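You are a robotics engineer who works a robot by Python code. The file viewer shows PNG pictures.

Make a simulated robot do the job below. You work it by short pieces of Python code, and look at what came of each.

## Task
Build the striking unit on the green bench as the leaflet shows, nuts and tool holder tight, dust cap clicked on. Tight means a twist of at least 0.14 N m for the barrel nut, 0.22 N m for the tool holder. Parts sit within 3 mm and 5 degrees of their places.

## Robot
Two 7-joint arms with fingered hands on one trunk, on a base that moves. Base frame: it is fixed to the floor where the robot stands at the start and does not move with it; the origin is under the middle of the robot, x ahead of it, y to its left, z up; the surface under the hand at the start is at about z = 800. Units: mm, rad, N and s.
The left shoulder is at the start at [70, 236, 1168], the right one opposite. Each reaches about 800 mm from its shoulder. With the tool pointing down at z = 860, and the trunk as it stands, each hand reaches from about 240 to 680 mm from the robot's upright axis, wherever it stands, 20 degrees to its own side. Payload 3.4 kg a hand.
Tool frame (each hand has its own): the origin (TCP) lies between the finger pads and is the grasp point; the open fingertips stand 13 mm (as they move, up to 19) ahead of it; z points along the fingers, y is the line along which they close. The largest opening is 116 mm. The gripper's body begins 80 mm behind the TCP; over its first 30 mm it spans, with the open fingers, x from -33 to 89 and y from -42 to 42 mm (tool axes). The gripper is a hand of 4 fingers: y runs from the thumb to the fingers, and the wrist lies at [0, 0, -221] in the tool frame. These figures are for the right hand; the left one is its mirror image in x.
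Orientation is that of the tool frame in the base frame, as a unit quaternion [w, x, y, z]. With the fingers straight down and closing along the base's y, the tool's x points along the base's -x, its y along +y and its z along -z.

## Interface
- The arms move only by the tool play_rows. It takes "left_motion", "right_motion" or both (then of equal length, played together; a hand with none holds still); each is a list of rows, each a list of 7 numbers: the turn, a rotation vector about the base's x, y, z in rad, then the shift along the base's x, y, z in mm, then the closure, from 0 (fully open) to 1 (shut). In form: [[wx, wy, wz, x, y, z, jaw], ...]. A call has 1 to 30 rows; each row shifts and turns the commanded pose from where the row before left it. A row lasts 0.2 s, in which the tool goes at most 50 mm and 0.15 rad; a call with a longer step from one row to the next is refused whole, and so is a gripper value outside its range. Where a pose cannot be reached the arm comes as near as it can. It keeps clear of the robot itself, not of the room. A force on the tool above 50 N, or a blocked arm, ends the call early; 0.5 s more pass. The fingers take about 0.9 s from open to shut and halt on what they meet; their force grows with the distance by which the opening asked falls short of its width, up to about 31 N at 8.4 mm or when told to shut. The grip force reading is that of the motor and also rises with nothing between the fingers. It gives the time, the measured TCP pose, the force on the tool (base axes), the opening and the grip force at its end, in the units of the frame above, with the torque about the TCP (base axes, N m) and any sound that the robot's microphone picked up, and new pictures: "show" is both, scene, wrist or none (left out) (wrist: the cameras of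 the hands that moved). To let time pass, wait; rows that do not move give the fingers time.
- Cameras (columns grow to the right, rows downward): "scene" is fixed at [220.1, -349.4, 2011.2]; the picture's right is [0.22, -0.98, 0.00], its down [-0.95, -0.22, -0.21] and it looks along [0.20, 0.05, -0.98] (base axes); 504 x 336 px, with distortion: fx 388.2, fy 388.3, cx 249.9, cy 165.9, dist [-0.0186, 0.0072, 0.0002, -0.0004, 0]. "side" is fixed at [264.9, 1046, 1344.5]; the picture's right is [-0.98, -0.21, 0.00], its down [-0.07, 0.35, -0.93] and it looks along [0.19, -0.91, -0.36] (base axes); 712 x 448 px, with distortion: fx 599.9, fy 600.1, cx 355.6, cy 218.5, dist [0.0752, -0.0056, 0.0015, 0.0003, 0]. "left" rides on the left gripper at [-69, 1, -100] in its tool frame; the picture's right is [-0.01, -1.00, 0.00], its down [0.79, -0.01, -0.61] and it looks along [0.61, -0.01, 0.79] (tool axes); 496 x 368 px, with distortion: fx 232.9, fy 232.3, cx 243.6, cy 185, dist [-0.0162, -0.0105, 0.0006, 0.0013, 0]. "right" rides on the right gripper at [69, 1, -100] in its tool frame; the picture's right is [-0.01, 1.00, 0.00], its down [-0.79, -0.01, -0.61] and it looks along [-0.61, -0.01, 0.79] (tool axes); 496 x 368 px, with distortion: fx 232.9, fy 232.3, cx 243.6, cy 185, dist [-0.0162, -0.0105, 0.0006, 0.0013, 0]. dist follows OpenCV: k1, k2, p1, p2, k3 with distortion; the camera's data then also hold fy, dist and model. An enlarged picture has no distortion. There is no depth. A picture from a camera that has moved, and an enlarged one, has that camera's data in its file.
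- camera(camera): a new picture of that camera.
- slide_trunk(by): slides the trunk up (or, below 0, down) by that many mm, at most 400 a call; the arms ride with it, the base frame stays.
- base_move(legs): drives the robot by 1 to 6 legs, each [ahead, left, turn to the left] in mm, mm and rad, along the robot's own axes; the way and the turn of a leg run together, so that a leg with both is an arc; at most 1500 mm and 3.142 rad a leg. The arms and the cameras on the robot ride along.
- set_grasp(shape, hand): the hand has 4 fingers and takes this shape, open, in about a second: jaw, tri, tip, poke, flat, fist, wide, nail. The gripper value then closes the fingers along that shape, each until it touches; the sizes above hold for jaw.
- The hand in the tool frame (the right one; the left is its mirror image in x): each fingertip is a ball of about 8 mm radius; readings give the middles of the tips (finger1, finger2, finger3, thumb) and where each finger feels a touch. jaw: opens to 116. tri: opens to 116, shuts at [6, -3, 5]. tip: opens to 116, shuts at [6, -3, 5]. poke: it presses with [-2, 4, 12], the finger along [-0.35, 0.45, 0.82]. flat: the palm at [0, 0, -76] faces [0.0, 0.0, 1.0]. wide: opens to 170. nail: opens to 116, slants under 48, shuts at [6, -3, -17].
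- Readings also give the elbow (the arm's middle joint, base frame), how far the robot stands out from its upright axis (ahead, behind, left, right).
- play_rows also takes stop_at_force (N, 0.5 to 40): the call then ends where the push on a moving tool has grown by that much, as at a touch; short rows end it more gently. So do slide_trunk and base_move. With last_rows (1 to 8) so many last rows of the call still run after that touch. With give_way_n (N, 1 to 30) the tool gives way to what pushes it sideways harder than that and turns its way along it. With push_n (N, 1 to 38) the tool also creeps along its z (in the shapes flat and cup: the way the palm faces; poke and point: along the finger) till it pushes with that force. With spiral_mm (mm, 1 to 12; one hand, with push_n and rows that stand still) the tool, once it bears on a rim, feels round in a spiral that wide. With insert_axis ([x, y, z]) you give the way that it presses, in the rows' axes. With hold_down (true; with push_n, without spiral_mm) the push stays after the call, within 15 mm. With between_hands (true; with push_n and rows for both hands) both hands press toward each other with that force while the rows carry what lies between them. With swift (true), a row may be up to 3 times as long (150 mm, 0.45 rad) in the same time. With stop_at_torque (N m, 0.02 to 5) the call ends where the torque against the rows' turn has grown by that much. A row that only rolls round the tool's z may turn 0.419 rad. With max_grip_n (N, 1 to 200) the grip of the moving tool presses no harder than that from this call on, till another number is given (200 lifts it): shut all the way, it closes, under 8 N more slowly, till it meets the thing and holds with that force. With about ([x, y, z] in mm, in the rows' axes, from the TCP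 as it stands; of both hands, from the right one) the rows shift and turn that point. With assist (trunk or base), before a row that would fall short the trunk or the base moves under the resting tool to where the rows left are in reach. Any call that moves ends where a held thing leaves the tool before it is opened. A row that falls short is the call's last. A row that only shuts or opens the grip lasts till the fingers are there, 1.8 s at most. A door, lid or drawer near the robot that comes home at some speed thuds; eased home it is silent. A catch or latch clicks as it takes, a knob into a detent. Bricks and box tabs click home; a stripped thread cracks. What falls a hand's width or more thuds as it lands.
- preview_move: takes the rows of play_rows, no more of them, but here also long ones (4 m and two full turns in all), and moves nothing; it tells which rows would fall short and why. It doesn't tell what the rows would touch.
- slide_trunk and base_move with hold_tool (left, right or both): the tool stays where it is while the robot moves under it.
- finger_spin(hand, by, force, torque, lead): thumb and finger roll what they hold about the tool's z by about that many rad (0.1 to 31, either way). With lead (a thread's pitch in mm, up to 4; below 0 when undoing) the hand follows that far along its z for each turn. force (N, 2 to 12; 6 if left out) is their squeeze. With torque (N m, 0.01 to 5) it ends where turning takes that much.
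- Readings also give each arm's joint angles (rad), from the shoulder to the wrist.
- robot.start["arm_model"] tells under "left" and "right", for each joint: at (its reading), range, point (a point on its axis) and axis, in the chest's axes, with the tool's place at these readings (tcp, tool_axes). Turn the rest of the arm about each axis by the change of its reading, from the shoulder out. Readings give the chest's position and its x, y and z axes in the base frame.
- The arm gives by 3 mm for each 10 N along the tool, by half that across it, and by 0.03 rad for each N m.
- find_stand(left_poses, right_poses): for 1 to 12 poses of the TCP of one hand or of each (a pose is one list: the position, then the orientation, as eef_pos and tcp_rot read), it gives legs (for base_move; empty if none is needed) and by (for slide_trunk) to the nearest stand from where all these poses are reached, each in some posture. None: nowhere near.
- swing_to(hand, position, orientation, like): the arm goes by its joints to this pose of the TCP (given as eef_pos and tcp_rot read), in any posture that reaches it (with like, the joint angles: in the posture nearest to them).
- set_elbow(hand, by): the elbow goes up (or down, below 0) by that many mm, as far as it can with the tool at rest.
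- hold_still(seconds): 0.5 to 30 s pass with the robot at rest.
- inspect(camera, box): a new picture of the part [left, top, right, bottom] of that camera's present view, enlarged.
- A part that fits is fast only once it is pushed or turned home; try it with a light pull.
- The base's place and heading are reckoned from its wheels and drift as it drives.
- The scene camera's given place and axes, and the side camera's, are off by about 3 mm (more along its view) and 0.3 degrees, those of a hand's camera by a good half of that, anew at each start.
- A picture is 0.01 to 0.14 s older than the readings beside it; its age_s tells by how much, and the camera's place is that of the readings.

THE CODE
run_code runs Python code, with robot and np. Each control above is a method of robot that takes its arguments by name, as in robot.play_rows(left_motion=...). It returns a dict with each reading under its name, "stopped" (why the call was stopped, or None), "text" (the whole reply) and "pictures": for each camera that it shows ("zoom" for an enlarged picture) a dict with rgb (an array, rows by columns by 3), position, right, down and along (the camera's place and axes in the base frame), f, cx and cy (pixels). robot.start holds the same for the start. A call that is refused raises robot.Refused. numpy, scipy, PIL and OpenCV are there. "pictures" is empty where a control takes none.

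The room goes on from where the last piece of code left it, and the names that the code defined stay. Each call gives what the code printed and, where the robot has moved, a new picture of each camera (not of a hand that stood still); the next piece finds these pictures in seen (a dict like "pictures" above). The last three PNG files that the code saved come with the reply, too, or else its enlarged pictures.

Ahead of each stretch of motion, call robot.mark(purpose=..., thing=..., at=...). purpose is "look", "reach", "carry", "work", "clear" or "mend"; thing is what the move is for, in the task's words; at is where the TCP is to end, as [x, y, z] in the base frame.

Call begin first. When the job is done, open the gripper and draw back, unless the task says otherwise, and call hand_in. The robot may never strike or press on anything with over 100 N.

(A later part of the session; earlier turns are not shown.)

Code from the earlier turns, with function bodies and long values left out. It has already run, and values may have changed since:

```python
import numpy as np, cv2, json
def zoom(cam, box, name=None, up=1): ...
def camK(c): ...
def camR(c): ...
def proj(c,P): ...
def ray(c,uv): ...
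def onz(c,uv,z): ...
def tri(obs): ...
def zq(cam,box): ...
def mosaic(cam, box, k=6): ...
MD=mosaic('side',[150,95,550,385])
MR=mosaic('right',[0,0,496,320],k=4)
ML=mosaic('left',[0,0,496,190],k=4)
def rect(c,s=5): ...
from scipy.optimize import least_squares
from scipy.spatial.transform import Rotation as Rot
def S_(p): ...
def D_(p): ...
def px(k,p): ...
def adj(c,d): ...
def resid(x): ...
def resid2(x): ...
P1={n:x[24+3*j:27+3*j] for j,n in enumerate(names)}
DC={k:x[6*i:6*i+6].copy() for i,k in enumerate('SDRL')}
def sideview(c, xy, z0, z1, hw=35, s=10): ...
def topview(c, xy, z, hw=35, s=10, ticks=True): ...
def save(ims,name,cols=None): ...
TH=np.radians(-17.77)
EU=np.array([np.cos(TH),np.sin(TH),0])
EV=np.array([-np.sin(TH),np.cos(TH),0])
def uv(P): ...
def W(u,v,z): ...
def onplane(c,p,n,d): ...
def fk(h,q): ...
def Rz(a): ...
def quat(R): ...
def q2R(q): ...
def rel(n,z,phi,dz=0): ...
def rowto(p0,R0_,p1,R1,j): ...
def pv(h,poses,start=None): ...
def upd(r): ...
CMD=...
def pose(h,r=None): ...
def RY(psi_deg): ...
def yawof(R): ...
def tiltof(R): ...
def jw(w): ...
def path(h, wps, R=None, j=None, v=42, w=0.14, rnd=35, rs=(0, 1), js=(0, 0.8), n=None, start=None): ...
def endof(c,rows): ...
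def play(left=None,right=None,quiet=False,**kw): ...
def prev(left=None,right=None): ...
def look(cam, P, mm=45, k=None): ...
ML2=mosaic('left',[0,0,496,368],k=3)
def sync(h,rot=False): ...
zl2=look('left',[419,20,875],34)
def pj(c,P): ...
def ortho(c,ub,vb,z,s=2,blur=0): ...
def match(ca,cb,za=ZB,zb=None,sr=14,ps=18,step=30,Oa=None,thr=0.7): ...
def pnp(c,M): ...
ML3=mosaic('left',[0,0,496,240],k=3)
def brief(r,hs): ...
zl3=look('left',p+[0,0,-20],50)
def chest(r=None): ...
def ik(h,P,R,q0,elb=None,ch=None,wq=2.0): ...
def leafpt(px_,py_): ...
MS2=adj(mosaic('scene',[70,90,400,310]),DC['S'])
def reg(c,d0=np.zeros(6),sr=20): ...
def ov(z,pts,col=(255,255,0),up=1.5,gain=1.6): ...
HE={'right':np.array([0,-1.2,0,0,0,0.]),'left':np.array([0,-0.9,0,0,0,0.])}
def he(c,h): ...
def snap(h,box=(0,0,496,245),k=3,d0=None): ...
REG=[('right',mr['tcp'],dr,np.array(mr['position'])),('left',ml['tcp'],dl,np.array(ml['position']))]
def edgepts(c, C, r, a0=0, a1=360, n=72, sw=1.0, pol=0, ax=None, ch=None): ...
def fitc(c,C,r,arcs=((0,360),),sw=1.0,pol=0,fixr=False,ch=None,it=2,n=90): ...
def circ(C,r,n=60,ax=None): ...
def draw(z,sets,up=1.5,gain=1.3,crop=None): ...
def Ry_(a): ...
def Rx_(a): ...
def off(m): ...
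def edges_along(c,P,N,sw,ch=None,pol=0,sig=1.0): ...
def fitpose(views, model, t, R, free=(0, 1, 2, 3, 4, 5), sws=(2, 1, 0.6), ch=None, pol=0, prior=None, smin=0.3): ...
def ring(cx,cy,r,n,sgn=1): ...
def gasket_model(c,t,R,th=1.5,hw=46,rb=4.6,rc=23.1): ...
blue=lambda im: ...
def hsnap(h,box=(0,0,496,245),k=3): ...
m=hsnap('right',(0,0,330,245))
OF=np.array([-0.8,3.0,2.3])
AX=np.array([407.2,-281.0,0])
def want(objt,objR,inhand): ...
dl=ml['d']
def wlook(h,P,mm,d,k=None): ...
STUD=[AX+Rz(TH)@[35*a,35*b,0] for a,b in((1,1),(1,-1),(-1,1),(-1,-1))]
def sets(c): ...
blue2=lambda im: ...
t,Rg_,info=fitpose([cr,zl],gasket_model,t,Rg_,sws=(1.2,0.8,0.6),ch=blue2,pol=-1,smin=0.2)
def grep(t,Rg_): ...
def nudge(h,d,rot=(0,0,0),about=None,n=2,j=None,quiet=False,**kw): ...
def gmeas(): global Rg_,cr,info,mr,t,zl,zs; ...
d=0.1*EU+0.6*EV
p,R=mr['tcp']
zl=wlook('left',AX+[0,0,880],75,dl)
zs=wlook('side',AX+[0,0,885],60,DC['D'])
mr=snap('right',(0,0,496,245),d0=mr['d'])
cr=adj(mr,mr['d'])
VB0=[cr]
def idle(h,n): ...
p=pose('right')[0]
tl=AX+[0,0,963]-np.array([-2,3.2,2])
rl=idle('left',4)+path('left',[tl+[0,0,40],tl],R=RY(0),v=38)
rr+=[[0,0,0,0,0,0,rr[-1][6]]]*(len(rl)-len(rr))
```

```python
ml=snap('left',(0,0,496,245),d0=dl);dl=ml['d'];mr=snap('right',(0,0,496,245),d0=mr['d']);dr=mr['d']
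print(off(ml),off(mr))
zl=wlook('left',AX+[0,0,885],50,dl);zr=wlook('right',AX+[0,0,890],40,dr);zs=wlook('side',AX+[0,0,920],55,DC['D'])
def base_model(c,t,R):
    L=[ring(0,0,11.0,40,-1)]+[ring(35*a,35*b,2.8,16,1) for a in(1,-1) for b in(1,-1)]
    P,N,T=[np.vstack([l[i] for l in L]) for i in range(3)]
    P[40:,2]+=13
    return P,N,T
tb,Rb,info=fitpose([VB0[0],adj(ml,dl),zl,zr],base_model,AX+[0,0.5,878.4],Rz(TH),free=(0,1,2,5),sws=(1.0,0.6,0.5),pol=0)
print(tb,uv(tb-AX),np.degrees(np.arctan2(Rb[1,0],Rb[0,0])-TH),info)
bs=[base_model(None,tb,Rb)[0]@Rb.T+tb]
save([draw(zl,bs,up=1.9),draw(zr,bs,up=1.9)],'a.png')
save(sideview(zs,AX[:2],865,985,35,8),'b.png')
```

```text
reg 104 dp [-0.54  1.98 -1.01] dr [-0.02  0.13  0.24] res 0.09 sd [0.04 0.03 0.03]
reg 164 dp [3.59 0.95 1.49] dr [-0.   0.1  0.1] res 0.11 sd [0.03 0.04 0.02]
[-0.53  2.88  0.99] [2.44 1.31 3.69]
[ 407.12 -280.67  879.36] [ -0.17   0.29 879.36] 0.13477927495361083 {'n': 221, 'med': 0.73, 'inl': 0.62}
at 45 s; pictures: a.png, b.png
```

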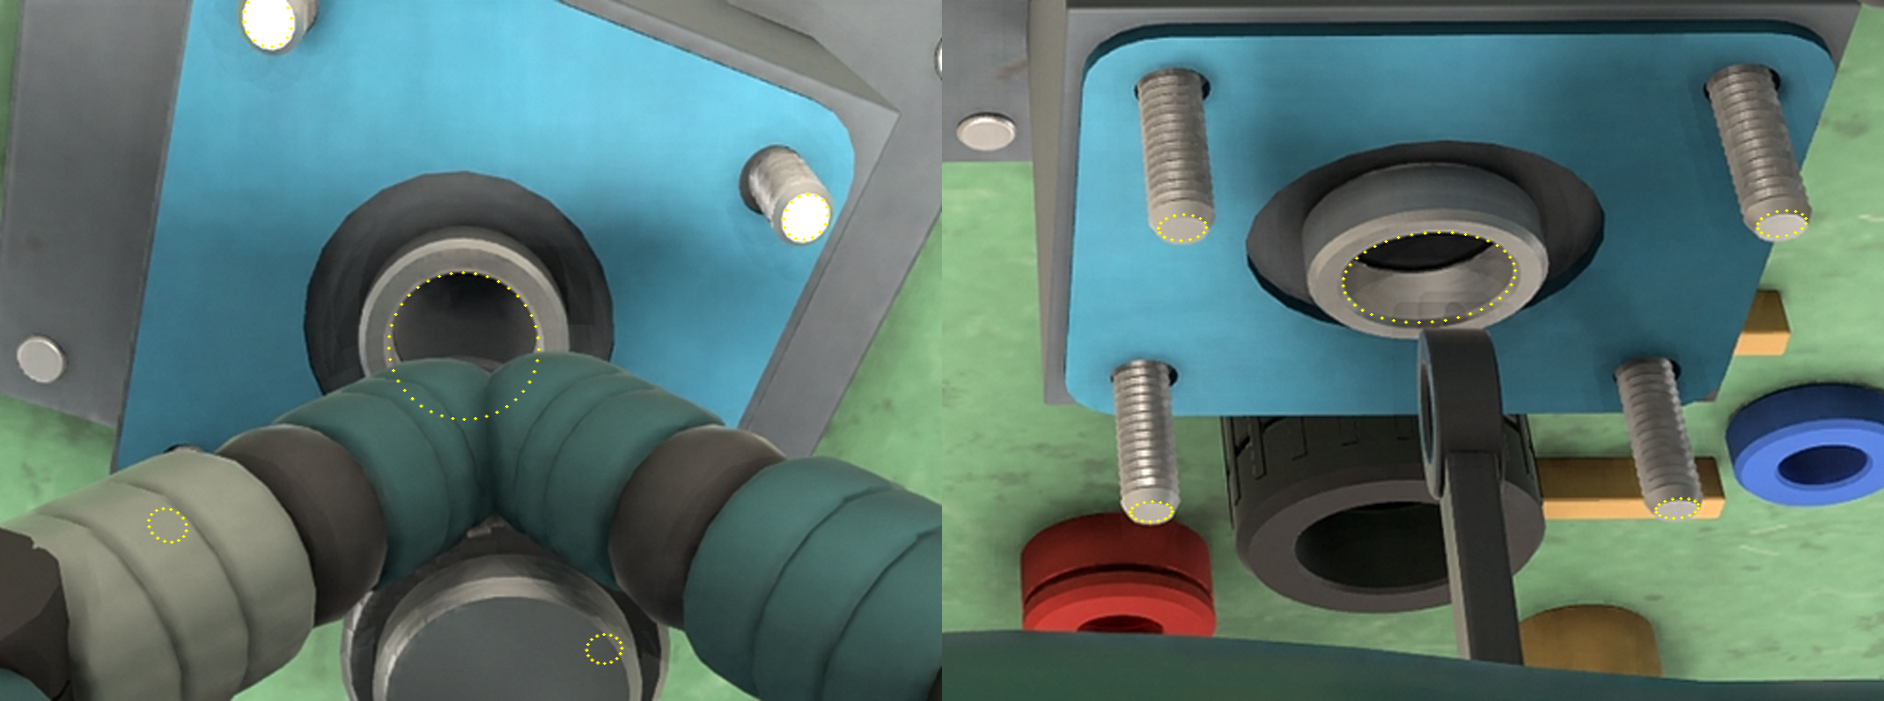

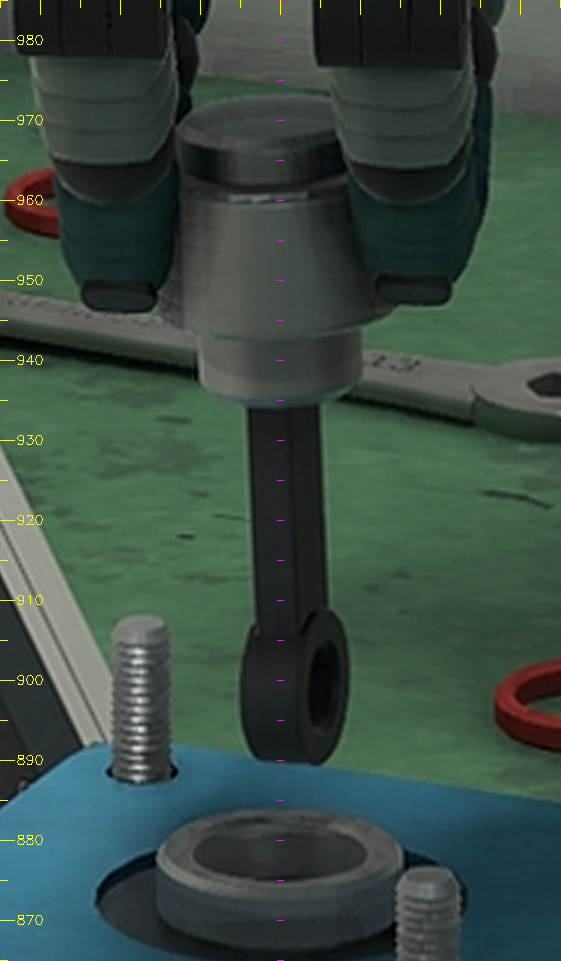

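```python
AX=np.array([407.1,-280.7,0]);ZC=879.4
STUD=[AX+Rz(TH)@[35*a,35*b,0] for a,b in((1,1),(1,-1),(-1,1),(-1,-1))]
def unside(c,xy,a,z):
    d=np.array(xy,float)-np.array(c['position'])[:2];d/=np.linalg.norm(d)
    return np.array([xy[0]+a*d[1],xy[1]-a*d[0],z])
# refine the side camera on the base (collar and stud tops)
def fitcam(c,P,N,T,sws=(1.5,0.8,0.6),pol=0):
    d=np.zeros(6)
    for sw in sws:
        c2=adj(c,d);i,E,S=edges_along(c2,P,N,sw,None,pol)
        a=pj(c2,P[i])[0];b=pj(c2,P[i]+0.1*T[i])[0]-a;b/=np.linalg.norm(b,axis=1)[:,None];n=np.stack([-b[:,1],b[:,0]],1)
        f=lambda x:np.r_[((pj(adj(c,np.r_[x,0,0,0]),P[i])[0]-E)*n).sum(1),x*0.3]
        d=np.r_[least_squares(f,d[:3],loss='cauchy',f_scale=0.5).x,0,0,0]
    return d
MDa=adj(MD,DC['D']);dd=reg(MDa,sr=8)
eye,res=tri([(zr,(273,217)),(zs,pj(zs,unside(zs,[407.2,-281.0],1.9,899.4))[0][0])]);print('eye',uv(eye-AX),res)
p,R=pose('left')
zc=wlook('left',p+off(ml)+[0,0,8],22,dl)
cc=fitc(zc,p+off(ml)+[0,0,7],10.7,sw=1.5);print('crown',uv(cc[0]-AX),cc[1:], 'tcp',uv(p+off(ml)-AX))
print(fitc(he(zl2,'left'),[419.4,20.4,882.6],10.7,sw=1.2))
zs=adj(zs,dd)
save([draw(zc,[circ(cc[0],cc[1])],up=1.5),sideview(zs,AX[:2],865,985,35,6)],'a.png')
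```

```text
reg 795 dp [-0.24 -0.89  2.45] dr [ 0.09 -0.01  0.01] res 0.09 sd [0.02 0.02 0.02]
eye [ -0.49  -3.31 898.57] [0.05 0.05]
crown [  0.47  -4.35 966.79] (np.float64(10.7556244903541), 0.1964924704636033) tcp [ -0.22  -3.03 959.79]
(array([419.55,  19.59, 882.6 ]), np.float64(10.909362706291073), 0.08185610213556593)
at 45 s; pictures: a.png
```

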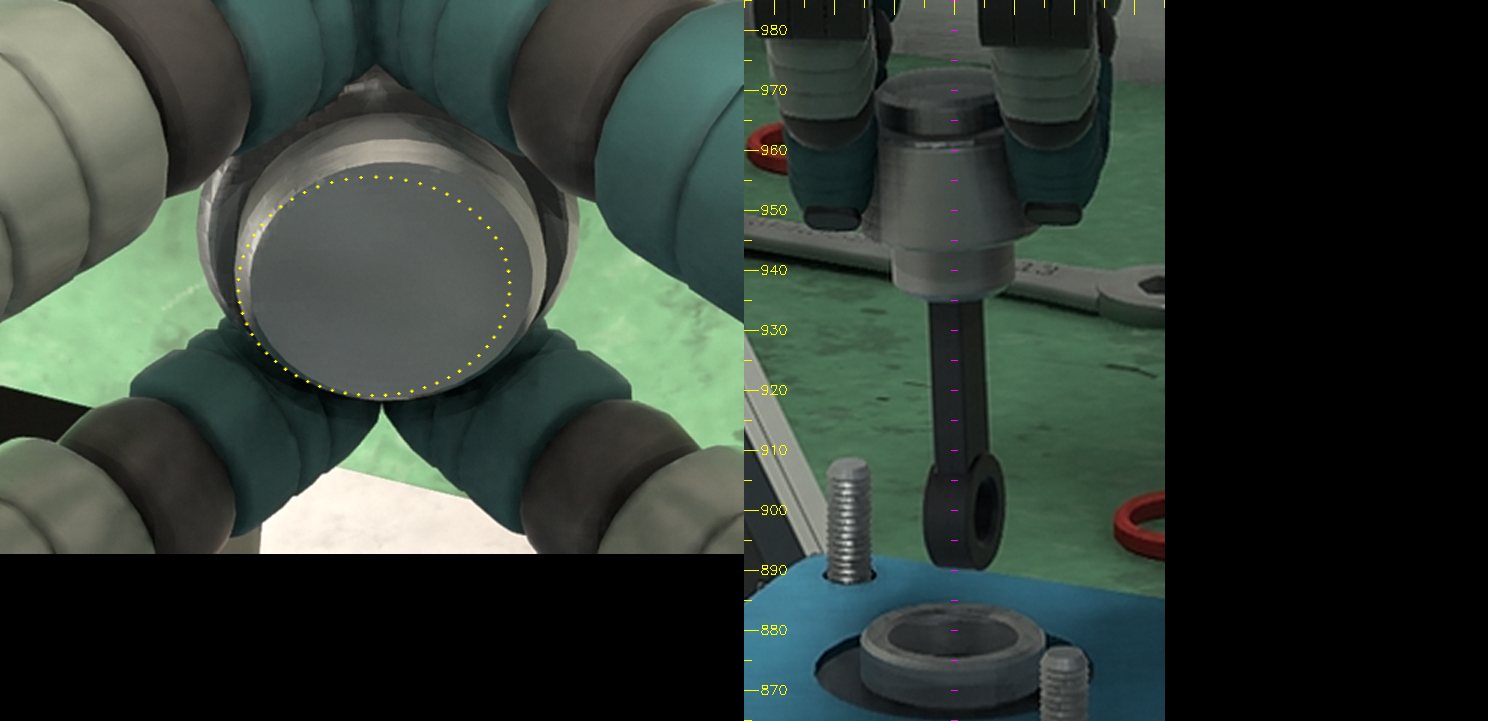

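```python
DD=lambda z:adj(adj(z,DC['D']),np.zeros(6))
DCD=DC['D']+dd  # side camera, refined on the bench
rot=np.degrees(-0.025*EU-0.038*EV)
p,R=pose('left')
r=nudge('left',0.5*EU+3.4*EV+[0,0,-4],rot=rot,about=[0,0,-61],n=2,quiet=True)
r=play(left=[[0,0,0,0,0,-8,1.0]]*6,stop_at_force=3)
zs=wlook('side',AX+[0,0,900],45,DCD);zr=wlook('right',AX+[0,0,885],40,dr)
save([sideview(zs,AX[:2],860,945,35,8),sideview(zr,AX[:2],860,945,35,8)],'a.png')
```

```text
left t 48.6 p [ 406.2 -280.6  910.1] d_cmd [-2.77 -1.64  1.16] yaw 0.14 tilt [ 1.49 -2.06] F [0.7, -0.3, -1.2] T [-0.05, 0.01, 0.0] w 4.2 g 21.6
   tips [[-19.0, 3.6, 5.2], [19.0, 5.2, 2.0], [18.9, -9.7, 1.5], [-20.0, -5.8, 3.8]] touch [[-16.7, 0.8, 3.8], [14.4, 3.3, 1.0], [13.7, -8.2, 3.6], None] q [1.609, 0.246, -1.709, 2.114, -1.649, 1.426, 0.609] elb uv [ 521.81  163.77 1170.9 ]
at 49 s; pictures: scene, left, side, a.png
```

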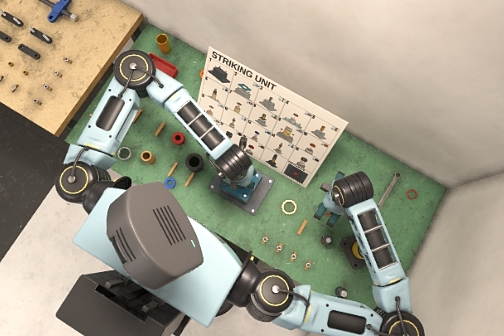

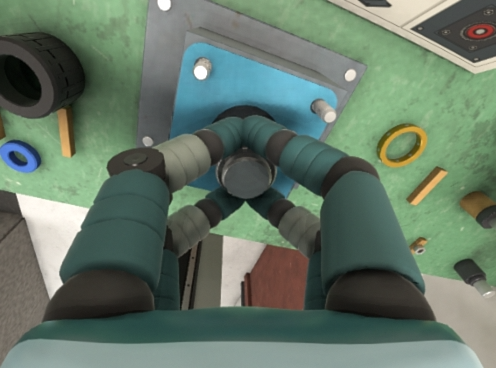

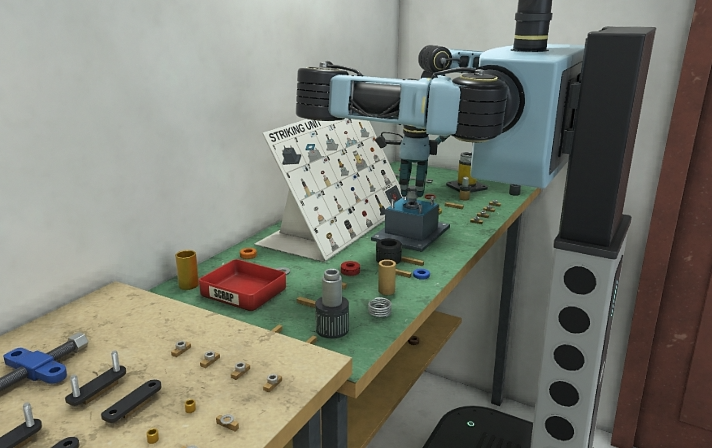

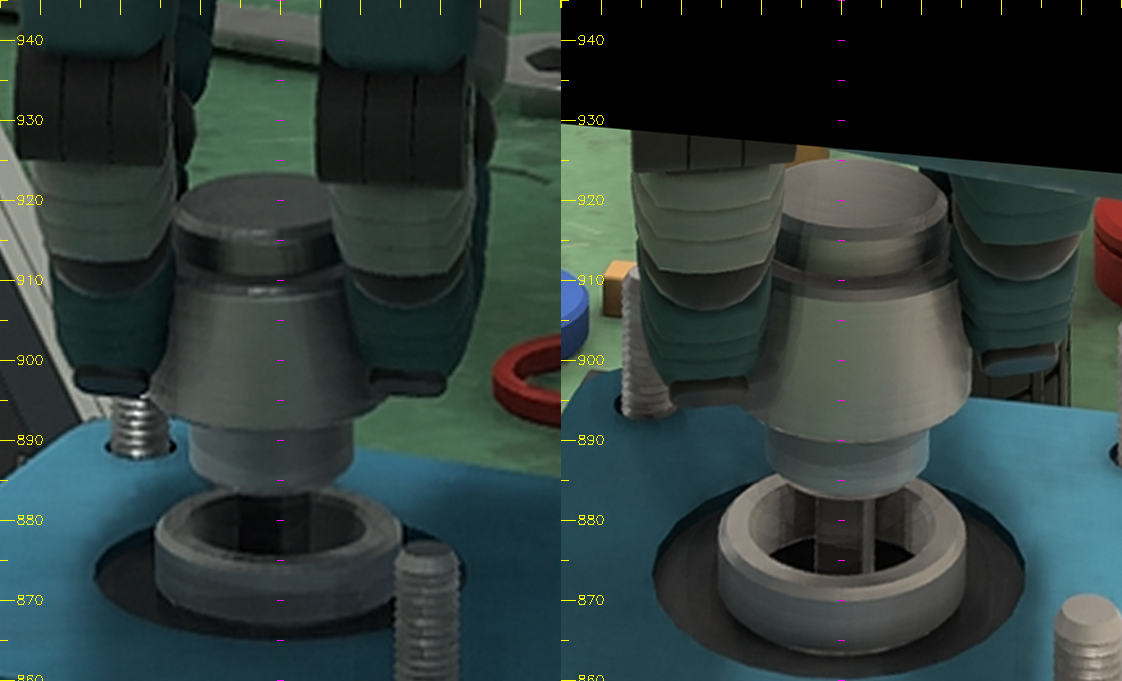

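```python
d=-0.8*EU
r=play(left=[[0,0,0,float(d[0]),float(d[1]),-3,1.0]]+[[0,0,0,0,0,-3,1.0]]*6,stop_at_force=5)
zs=wlook('side',AX+[0,0,900],45,DCD);zr=wlook('right',AX+[0,0,885],40,dr)
save([sideview(zs,AX[:2],860,925,35,8),sideview(zr,AX[:2],860,925,35,8)],'a.png')
```

```text
STOPPED stopped in row 7 (left hand): the force on the tool changed by as much as was asked; the commanded pose now lies on the row's line, as far along as the tool got
stopped in row 7 (left hand): the force on the tool changed by as much as was asked; the commanded pose now lies on the row's line, as far along as the tool got
left t 50.7 p [ 407.4 -281.7  893.4] d_cmd [-0.81 -2.99  5.46] yaw 0.14 tilt [ 1.49 -2.06] F [-0.7, -0.8, -0.7] T [0.04, 0.02, 0.0] w 4.3 g 22.3
   tips [[-19.0, 3.6, 5.2], [19.0, 5.2, 2.0], [19.1, -9.5, 0.9], [-20.0, -5.8, 3.8]] touch [[-16.1, 1.0, 4.6], [14.2, 3.2, 3.7], [14.2, -8.0, 3.4], None] q [1.602, 0.236, -1.756, 2.101, -1.681, 1.386, 0.614] elb uv [ 520.65  159.2  1167.3 ]
at 51 s; pictures: scene, left, side, a.png
```

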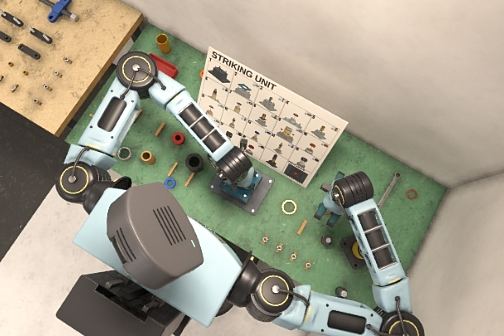

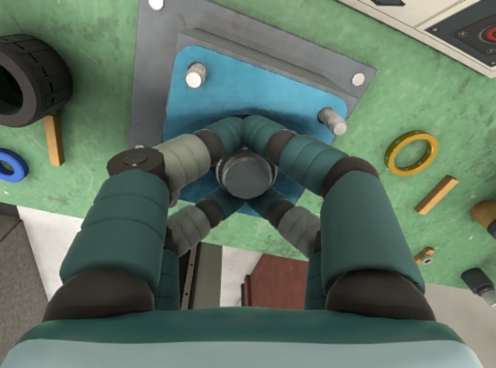

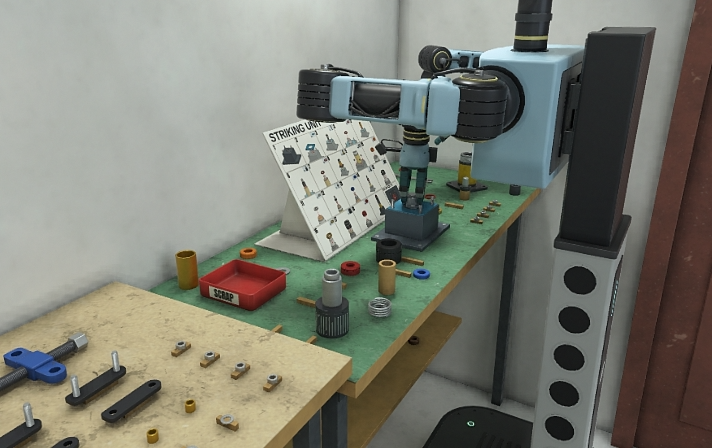

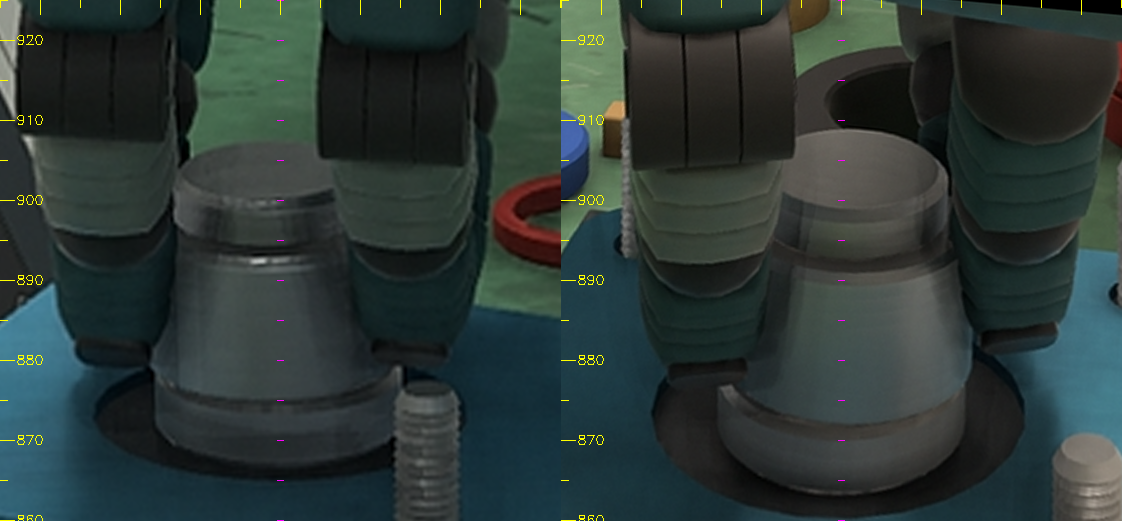

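```python
red=lambda im:100*np.log((im[...,0]+8)/(im[...,1]+8))
def ringmodel(ro,ri,h,n=60,ce=0.0):
    # outline of a flat ring (origin: middle of its top face)
    def mdl(c,t,R):
        L=[ring(0,0,ro,n,1)]+([ring(0,0,ri,n,-1)] if ri else [])
        P,N,T=[np.vstack([l[i] for l in L]) for i in range(3)]
        cam=R.T@(np.array(c['position'])-t);vis=((cam-P)*N).sum(1)>0
        P[vis,2]-=h-ce;P[~vis,2]-=ce
        return P,N,T
    return mdl
zr=wlook('right',P1['oB'],25,dr)
ORG=ringmodel(15.5,12.3,3.8,ce=0.5)
to,Ro,info=fitpose([zr,MS2],ORG,P1['oB'],np.eye(3),free=(0,1),sws=(1.5,0.8,0.5),ch=red,pol=-1);print(to,info)
save(draw(zr,[ORG(zr,to,Ro)[0]@Ro.T+to]),'a.png')
d=-0.7*EU
r=play(left=[[0,0,0,float(d[0]),float(d[1]),0,1.0]],quiet=True)
robot.mark(purpose='clear',thing='piston',at=[float(a) for a in pose('left')[0]+[0,0,60]])
r=play(left=[[0,0,0,0,0,0,jw(28)]],quiet=True)
sync('left');sync('right')
p=pose('left')[0]
Rtube=RY(162.2)@Ry_(-10)
print('tool z',Rtube[:,2],uv(Rtube[:,2]))
OFL=np.array([-1.5,3.0,1.5])
ht=np.array([803.0,74.7,858])-OFL-Rtube@[0,0,5]+[0,0,5]
rl=path('left',[p+[0,0,75],W(540,150,975),ht+[0,0,100]-25*EU,ht+[0,0,60]],R=Rtube,j=jw(52),v=42,rs=(0.1,0.95),js=(0.1,0.8),rnd=60)
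Ro_=RY(72.2);pinr=np.r_[to[:2],802]-off(mr)
tg=pinr-Ro_@[19,0,-8]
rr=path('right',[tg+[0,0,60],tg+[0,0,10]],R=Ro_,j=jw(40),v=20)
print(len(rl),len(rr));rr+=[[0,0,0,0,0,0,rr[-1][6]]]*(len(rl)-len(rr))
ok=prev(left=rl,right=rr)
```

```text
[ 388.47 -559.09  805.94] {'n': 231, 'med': 0.35, 'inl': 0.9}
tool z [-0.17  0.05 -0.98] [-0.17  0.   -0.98]
25 9
preview: ['every row is in reach']
at 52 s; pictures: scene, left, side, a.png
```

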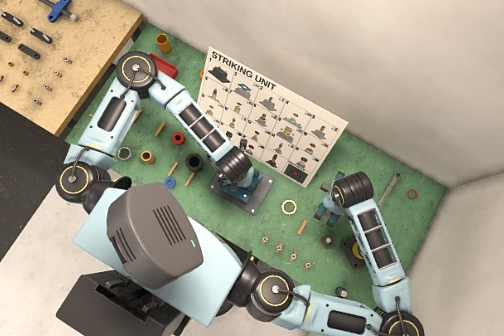

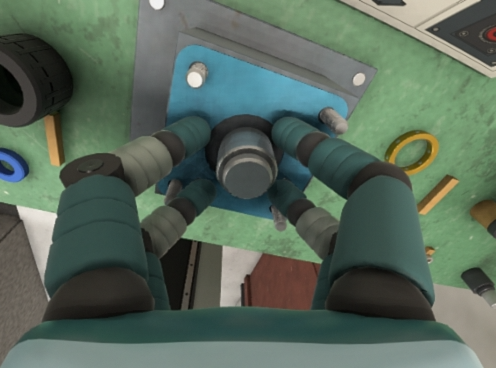

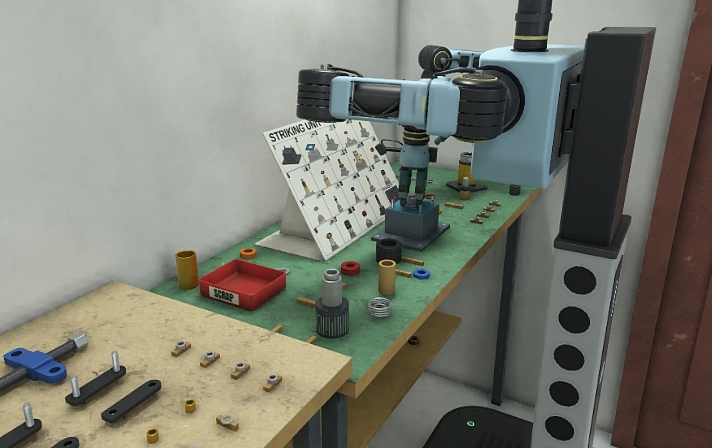

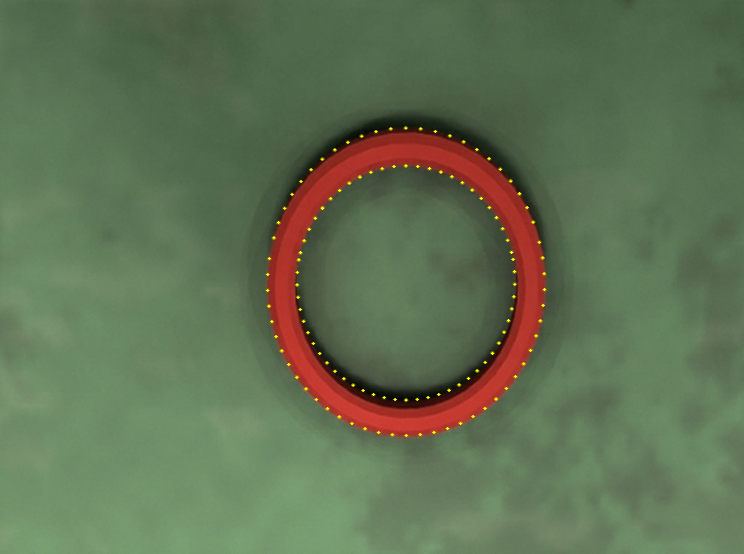

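```python
ml=snap('left',(0,0,496,245),d0=dl);zc=wlook('left',AX+[0,0,895],25,ml['d']);zr=wlook('right',AX+[0,0,895],30,dr);zs=wlook('side',AX+[0,0,895],30,DCD)
def discs(spec):
    # spec: list of (r,z,sign) plain circles
    def mdl(c,t,R):
        L=[ring(0,0,r,48,s) for r,z,s in spec];P,N,T=[np.vstack([l[i] for l in L]) for i in range(3)]
        P[:,2]=np.repeat([z for r,z,s in spec],48);return P,N,T
    return mdl
crown=discs([(10.9,0,1)])
tc,_,info=fitpose([zc,zr],crown,AX+[0,0,902.3],np.eye(3),free=(0,1,2),sws=(1,0.6,0.5));print('crown',uv(tc-AX),info)
save([draw(zc,[circ(tc,10.9)],up=1.2),draw(zr,[circ(tc,10.9)],up=1.2),sideview(zs,AX[:2],865,915,25,8)],'a.png')
Rtube=RY(162.2)@Ry_(10);print(uv(Rtube[:,2]))
ht=np.array([803.0,74.7,853])-OFL-Rtube@[0,0,5]
p=pose('left')[0]
rl=path('left',[p+[0,0,75],W(540,150,975),ht+[0,0,100]-25*EU,ht+[0,0,60]-5*EU],R=Rtube,j=jw(52),v=42,rs=(0.1,0.95),js=(0.1,0.8),rnd=60)
rr=rr[:9]+[[0,0,0,0,0,0,rr[-1][6]]]*(len(rl)-9)
robot.mark(purpose='reach',thing='O-ring and brass cylinder',at=[float(a) for a in tg])
if prev(left=rl,right=rr): r=play(left=rl,right=rr)
```

```text
reg 30 dp [-2.36  2.71  0.29] dr [0.04 0.23 0.2 ] res 0.14 sd [0.09 0.08 0.07]
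crown [ -0.2    0.19 902.19] {'n': 64, 'med': 0.61, 'inl': 0.69}
[ 0.17 -0.   -0.98]
preview: ['every row is in reach']
left t 58.9 p [798.8  72.2 916.3] d_cmd [-0.11 -1.29 -0.12] yaw 162.44 tilt [ 9.38 -2.83] F [0.1, 0.5, 0.0] T [0.04, -0.01, 0.04] w 51.2 g 0.1
   tips [[-18.8, 34.4, 4.2], [19.0, 34.6, 4.1], [19.0, -34.2, 4.9], [-18.8, -34.1, 5.4]] touch None q [1.543, 1.103, -1.63, 1.333, -1.604, 1.318, 1.806] elb uv [ 397.55  353.6  1161.4 ]
right t 58.9 p [ 392.4 -542.7  799.7] d_cmd [ 0.56 -0.39 -0.61] yaw 72.27 tilt [0.12 0.23] F [-0.5, -0.1, 0.0] T [-0.02, 0.01, -0.01] w 39.5 g 0.0
   tips [[18.0, 27.3, -14.8], [-18.5, 26.3, -15.3], [-19.3, -26.2, -16.6], [19.6, -25.3, -15.4]] touch None q [0.901, 1.309, -1.353, 2.162, -1.958, 1.304, 0.888] elb uv [ 332.31 -607.67 1113.7 ]
at 59 s; pictures: scene, right, left, side, a.png
```

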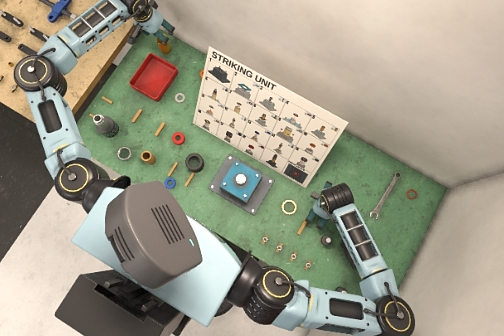

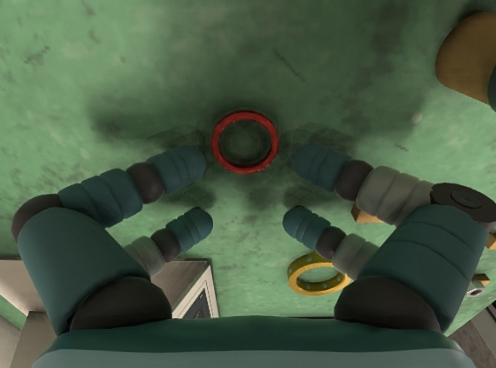

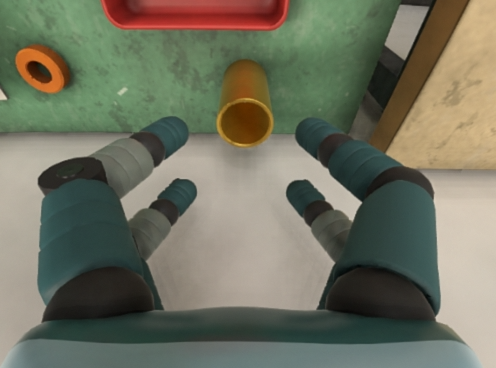

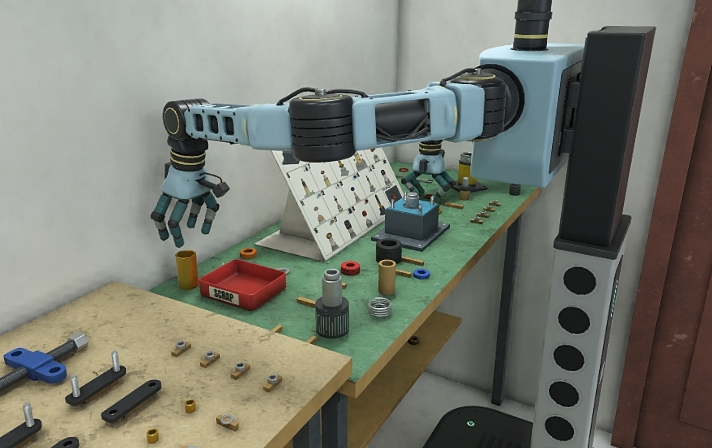

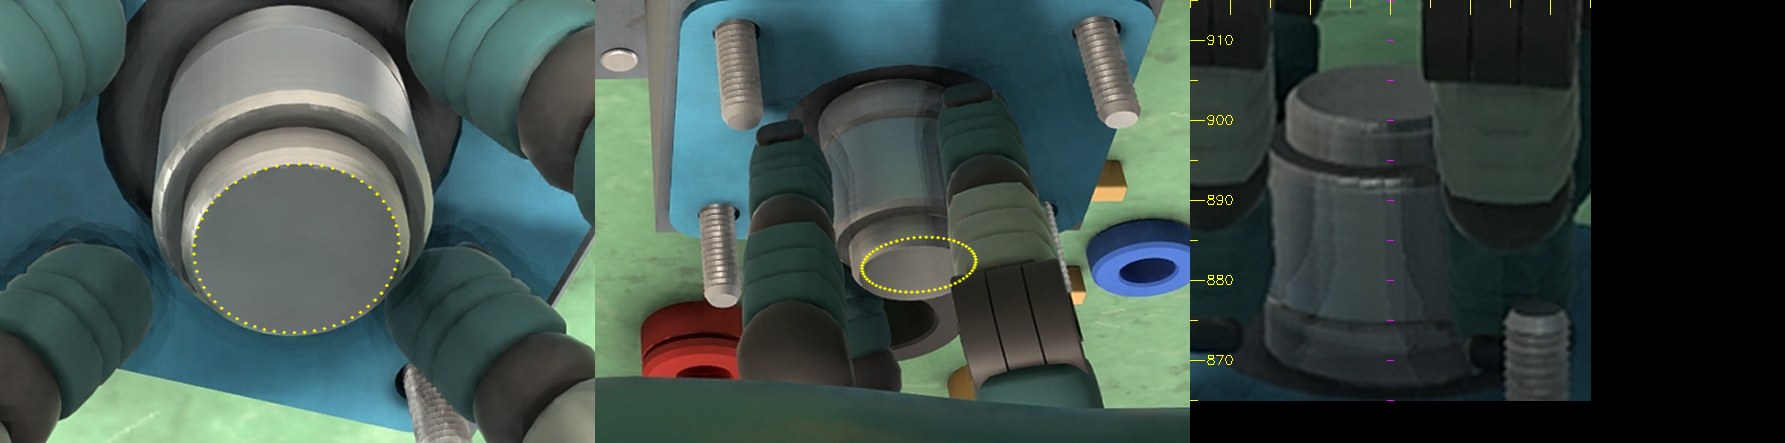

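```python
mr=snap('right',(0,0,496,245),d0=dr);ml=snap('left',(0,0,496,245),d0=np.array([0,3,0,0,0,0.]))
for h,tc_,d,pos in REG: print(h,np.round(uv(tc_[0])),round(yawof(tc_[1])),d[:3],np.degrees(d[3:]))
def solvehe(data,verbose=True):
    def f(x):
        e=[]
        for h,tc_,d,pos in data:
            k=6 if h=='left' else 12;R=tc_[1]
            e+=list((x[:3]+np.cross(x[3:6]/500,pos-W(450,-140,950))+R@x[k:k+3]-d[:3])/0.7)
            e+=list((x[3:6]/500+R@x[k+3:k+6]/500-d[3:])/0.0015)
        e+=list(x[6:]/np.tile([2,2,2,1.5,1.5,1.5],2))+[(x[7]+0.9)/0.3,(x[13]+1.2)/0.3,(x[14]-2.2)/0.7]
        return np.array(e)
    s=least_squares(f,np.zeros(18),loss='soft_l1');x=s.x
    if verbose: print('odom',x[:3],np.degrees(x[3:6]/500),'\nleft',x[6:9],np.degrees(x[9:12]/500),'\nright',x[12:15],np.degrees(x[15:18]/500),'rms',np.sqrt(np.mean(s.fun**2)),'\nsd',np.sqrt(np.diag(np.linalg.inv(s.jac.T@s.jac))))
    return x
xh=solvehe([q for i,q in enumerate(REG) if i!=3])
save(np.zeros((8,8,3),np.uint8),'a.png')
```

```text
reg 23 dp [3.75 0.65 1.01] dr [0.24 0.11 0.16] res 0.33 sd [0.14 0.37 0.12]
reg 50 dp [ 1.57  3.65 -0.7 ] dr [-0.02 -0.08  0.19] res 0.13 sd [0.15 0.13 0.06]
right [ 683. -428. 1101.] 24 [ 0.07  1.43 -0.06] [0.11 0.11 0.05]
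left [ 524.  105. 1010.] 0 [-1.89  2.65  0.55] [0.02 0.22 0.23]
right [ 692. -403.  848.] 23 [0.18 1.98 0.08] [0.02 0.03 0.03]
right [ 693. -400.  794.] 23 [1.07 1.27 1.91] [0.32 0.72 0.12]
left [ 524.  105. 1010.] 0 [-2.29  2.35 -0.27] [0.04 0.19 0.21]
right [ 443. -129.  898.] 72 [3.12 1.01 1.28] [0.05 0.11 0.12]
right [ 440. -123.  892.] 72 [3.69 0.87 0.  ] [-0.03  0.12  0.01]
right [ 438. -126.  887.] 72 [3.26 0.3  0.72] [0.1  0.23 0.09]
right [ 438. -125.  881.] 72 [2.48 0.66 1.58] [0.08 0.08 0.08]
right [ 440. -125.  880.] 72 [2.64 0.04 0.26] [0.01 0.07 0.07]
left [ 475. -149.  959.] 0 [-0.54  1.98 -1.01] [-0.02  0.13  0.24]
right [ 539. -398.  957.] 72 [3.59 0.95 1.49] [-0.   0.1  0.1]
left [ 472. -143.  893.] 0 [-2.36  2.71  0.29] [0.04 0.23 0.2 ]
right [ 539. -397.  800.] 72 [3.75 0.65 1.01] [0.24 0.11 0.16]
left [739. 313. 916.] 162 [ 1.57  3.65 -0.7 ] [-0.02 -0.08  0.19]
odom [1.23 2.86 2.35] [0.02 0.06 0.21] 
left [ 2.41 -0.85  2.37] [ 0.    0.13 -0.01] 
right [ 1.84 -1.47  1.54] [-0.04 -0.02  0.13] rms 0.7954380273035139 
sd [0.53 0.46 1.04 0.34 0.38 0.62 0.7  0.26 1.14 0.39 0.42 0.68 0.58 0.4  0.99 0.44 0.44 0.67]
at 59 s; pictures: a.png
```

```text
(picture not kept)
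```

```python
CT={}
for h,ms in(('left',[ML,ML2,ML3,ml,zl2,zl3]),('right',[MR,mr,m])):
    ps=[q['tcp'][1].T@(np.array(q['position'])-q['tcp'][0]) for q in ms]
    Rs=Rot.from_matrix([q['tcp'][1].T@camR(q).T for q in ms]).mean().as_matrix()
    print(h,np.array(ps).mean(0),np.array(ps).std(0));CT[h]=(np.array(ps).mean(0),Rs)
def sethe(x):
    HE['left']=np.r_[x[6:9],x[9:12]/500];HE['right']=np.r_[x[12:15],x[15:18]/500]
sethe(xh);HE['right'][0]=2.1;HE['right'][2]=2.0;HE['left'][0]=2.1
def camtool(h): return CT[h][0]+HE[h][:3],Rot.from_rotvec(HE[h][3:]).as_matrix()@CT[h][1]
def toolw(c):
    # true tool pose from a registered hand picture
    pc,Rc=camtool(c['cam']);R=Rot.from_matrix(camR(c).T@Rc.T).as_matrix();return np.array(c['position'])-R@pc,R
def intool(c):
    # the same picture with its camera given in the tool frame
    pc,Rc=camtool(c['cam']);c2=dict(c);c2['position']=pc;c2['right'],c2['down'],c2['along']=Rc.T;return c2
cr=adj(mr,mr['d']);pw,Rw=toolw(cr)
zr=wlook('right',to,25,mr['d'])
t2,_,info=fitpose([zr],ORG,to,np.eye(3),free=(0,1),sws=(1.5,0.8,0.5),ch=red,pol=-1);print(t2,to,info)
print('tool',pw,'ring in tool',Rw.T@(t2-pw))
save(draw(zr,[ORG(zr,t2,np.eye(3))[0]+t2]),'a.png')
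```

```text
left [ -69.28    0.49 -101.18] [0.86 0.46 0.28]
right [  68.55    0.59 -100.69] [0.34 0.66 1.33]
[ 388.72 -558.71  805.94] [ 388.47 -559.09  805.94] {'n': 120, 'med': 0.98, 'inl': 0.51}
tool [ 394.11 -539.28  802.71] ring in tool [20.13 -0.67 -3.37]
at 59 s; pictures: a.png
```

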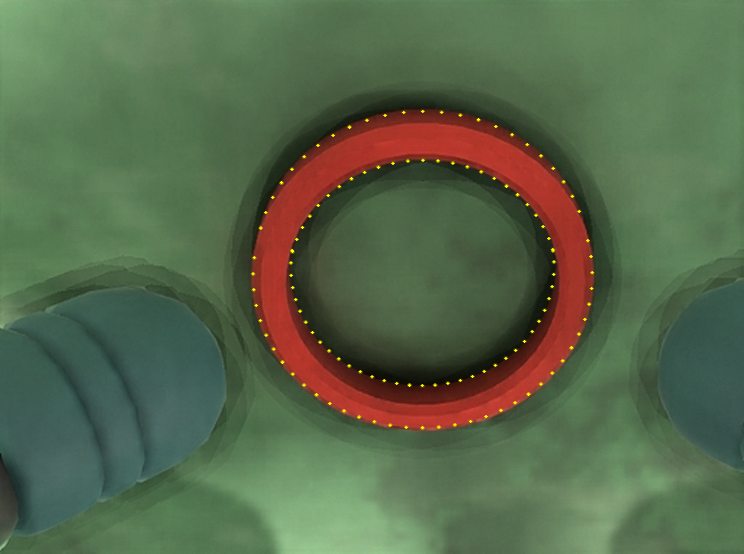

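```python
CT['left']=(np.array([-69,0.6,-100.5]),CT['left'][1]);CT['right']=(np.array([69,0.6,-100.5]),CT['right'][1])
d=Rw@[1.3,-1.0,0];j=jw(38)
r=play(right=[[0,0,0,float(d[0]),float(d[1]),-3,j],[0,0,0,0,0,-2,j]],quiet=True)
r=play(right=[[0,0,0,0,0,0,j]]*5,push_n=3)
r=play(right=[[0,0,0,0,0,0,1.0]],push_n=3,max_grip_n=5)
robot.mark(purpose='carry',thing='O-ring',at=[float(a) for a in AX+[0,0,895]+19*EV])
r=play(right=[[0,0,0,0,0,1,1.0],[0,0,0,0,0,3,1.0],[0,0,0,0,0,8,1.0],[0,0,0,0,0,8,1.0]])
p,R=pose('right')
z=look('right',p+R@[19,0,-11],28);save(draw(z,[]),'a.png')
```

```text
left_mean force: [0.17, 0.14, 0.05]
right_mean force: [0.06, 0.1, 1.04]
right t 61.3 p [ 391.  -542.9  792.6] d_cmd [-1.41  0.95 -2.71] yaw 72.27 tilt [0.21 0.3 ] F [-0.4, 0.5, 4.5] T [0.02, 0.02, 0.03] w 37.8 g 0.0
   tips [[18.4, 26.0, -16.2], [-19.2, 25.9, -16.5], [-19.3, -26.2, -16.6], [19.6, -25.3, -15.4]] touch [[20.9, 25.1, -6.7], [-16.4, 24.5, -7.7], [-16.3, -25.3, -7.1], [20.7, -25.2, -7.8]] q [0.887, 1.302, -1.361, 2.149, -1.974, 1.288, 0.887] elb uv [ 333.99 -607.98 1107.2 ]
right t 62.2 p [ 391.2 -543.1  792.1] d_cmd [-1.21  0.75 -3.21] yaw 72.27 tilt [0.21 0.3 ] F [2.0, 0.5, 1.0] T [-0.01, 0.0, 0.0] w 20.7 g 0.1
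   tips [[19.4, 20.0, -16.6], [-18.6, 16.3, -16.9], [-19.0, -16.5, -16.4], [19.1, -19.9, -16.6]] touch [[19.7, 16.5, -10.4], None, None, [18.4, -15.6, -12.5]] q [0.887, 1.3, -1.361, 2.147, -1.974, 1.29, 0.887] elb uv [ 333.4 -606.8 1107.6]
right t 63.7 p [ 391.5 -542.1  813.1] d_cmd [-0.91  1.75 -2.21] yaw 72.27 tilt [0.14 0.39] F [0.0, -0.2, -0.7] T [-0.01, 0.0, -0.01] w 0.6 g 0.0
   tips [[18.8, 10.0, -16.3], [-19.1, 6.7, -15.5], [-19.3, -6.2, -16.3], [18.9, -10.4, -17.9]] touch None q [0.913, 1.326, -1.332, 2.187, -1.932, 1.33, 0.888] elb uv [ 331.47 -609.94 1112.8 ]
at 64 s; pictures: scene, right, side, a.png
```

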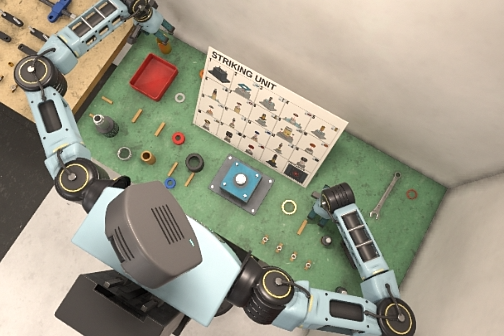

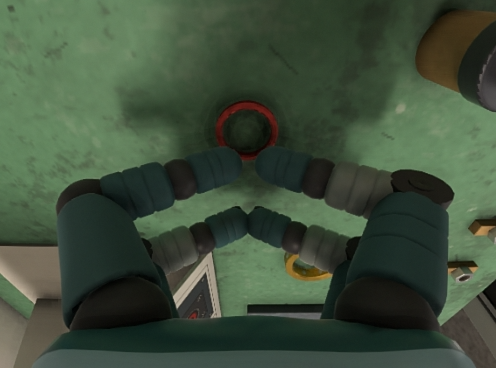

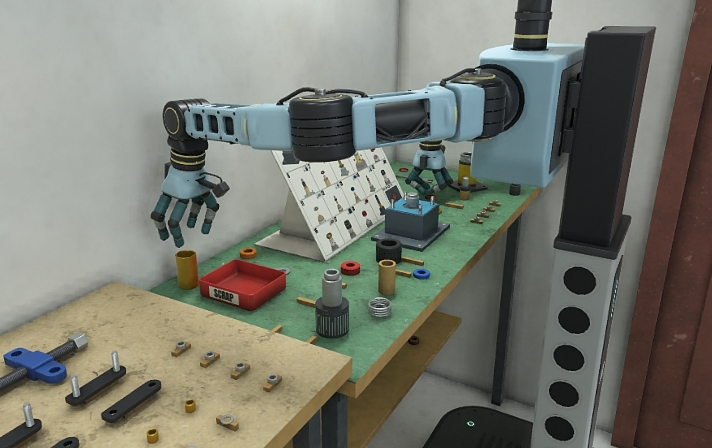

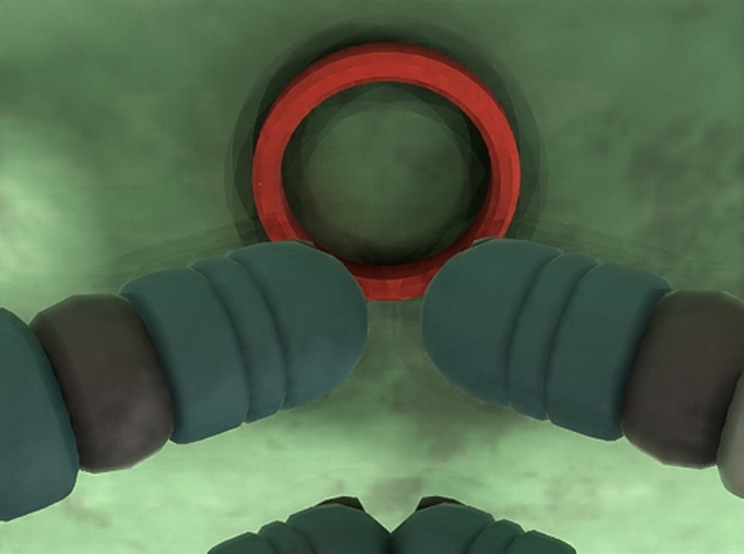

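```python
robot.mark(purpose='mend',thing='O-ring',at=[391.,-543.,792.])
mr=snap('right',(0,0,496,245),d0=dr);pw,Rw=toolw(adj(mr,mr['d']));zr=wlook('right',to,25,mr['d'])
t2,_,info=fitpose([zr],ORG,to,np.eye(3),free=(0,1),sws=(2,1,0.5),ch=red,pol=-1);e=Rw.T@(t2-pw);print(t2,info,'ring in tool',e)
d=Rw@[e[0]-19,e[1],0];j=jw(33)
r=play(right=[[0,0,0,float(d[0]),float(d[1]),-4,jw(20)],[0,0,0,0,0,-5,j],[0,0,0,0,0,-4,j],[0,0,0,0,0,-3,j]],quiet=True)
r=play(right=[[0,0,0,0,0,0,j]]*5,push_n=3)
r=play(right=[[0,0,0,0,0,0,1.0]]*6,push_n=3,max_grip_n=5)
p,R=pose('right')
z=look('right',p+R@[19,0,-11],28);save(draw(z,[]),'a.png')
```

```text
reg 34 dp [3.88 1.96 1.17] dr [0.08 0.28 0.08] res 0.21 sd [0.07 0.17 0.05]
[ 387.25 -558.51  805.94] {'n': 104, 'med': 0.58, 'inl': 0.59} ring in tool [20.77  0.28  9.26]
left_mean force: [0.05, 0.05, 0.13]
right_mean force: [0.18, -0.24, 0.07]
right t 66.3 p [ 391.6 -544.4  793.4] d_cmd [-0.01  1.06 -5.91] yaw 72.27 tilt [0.14 0.39] F [0.3, 0.1, 1.1] T [-0.02, 0.0, -0.03] w 32.6 g 0.0
   tips [[18.3, 23.9, -16.5], [-18.6, 24.3, -17.3], [-19.5, -24.8, -17.5], [18.7, -24.0, -16.3]] touch [[23.1, 22.4, -7.9], None, None, None] q [0.878, 1.306, -1.353, 2.147, -1.972, 1.286, 0.881] elb uv [ 333.37 -607.02 1107.7 ]
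left_mean force: [0.11, 0.31, 0.27]
right_mean force: [0.2, -0.3, 3.06]
right t 68.3 p [ 391.5 -544.2  793.1] d_cmd [-0.11  1.26 -6.21] yaw 72.34 tilt [0.12 0.23] F [0.4, -0.2, 4.4] T [-0.07, 0.01, 0.0] w 14.7 g 5.3
   tips [[18.9, 17.5, -18.3], [-19.0, 6.2, -19.4], [-18.6, -6.6, -18.4], [18.6, -18.5, -19.2]] touch [[18.8, 15.1, -12.9], None, None, [17.7, -14.1, -13.1]] q [0.878, 1.304, -1.353, 2.147, -1.976, 1.288, 0.883] elb uv [ 333.37 -607.02 1107.7 ]
at 68 s; pictures: scene, right, side, a.png
```

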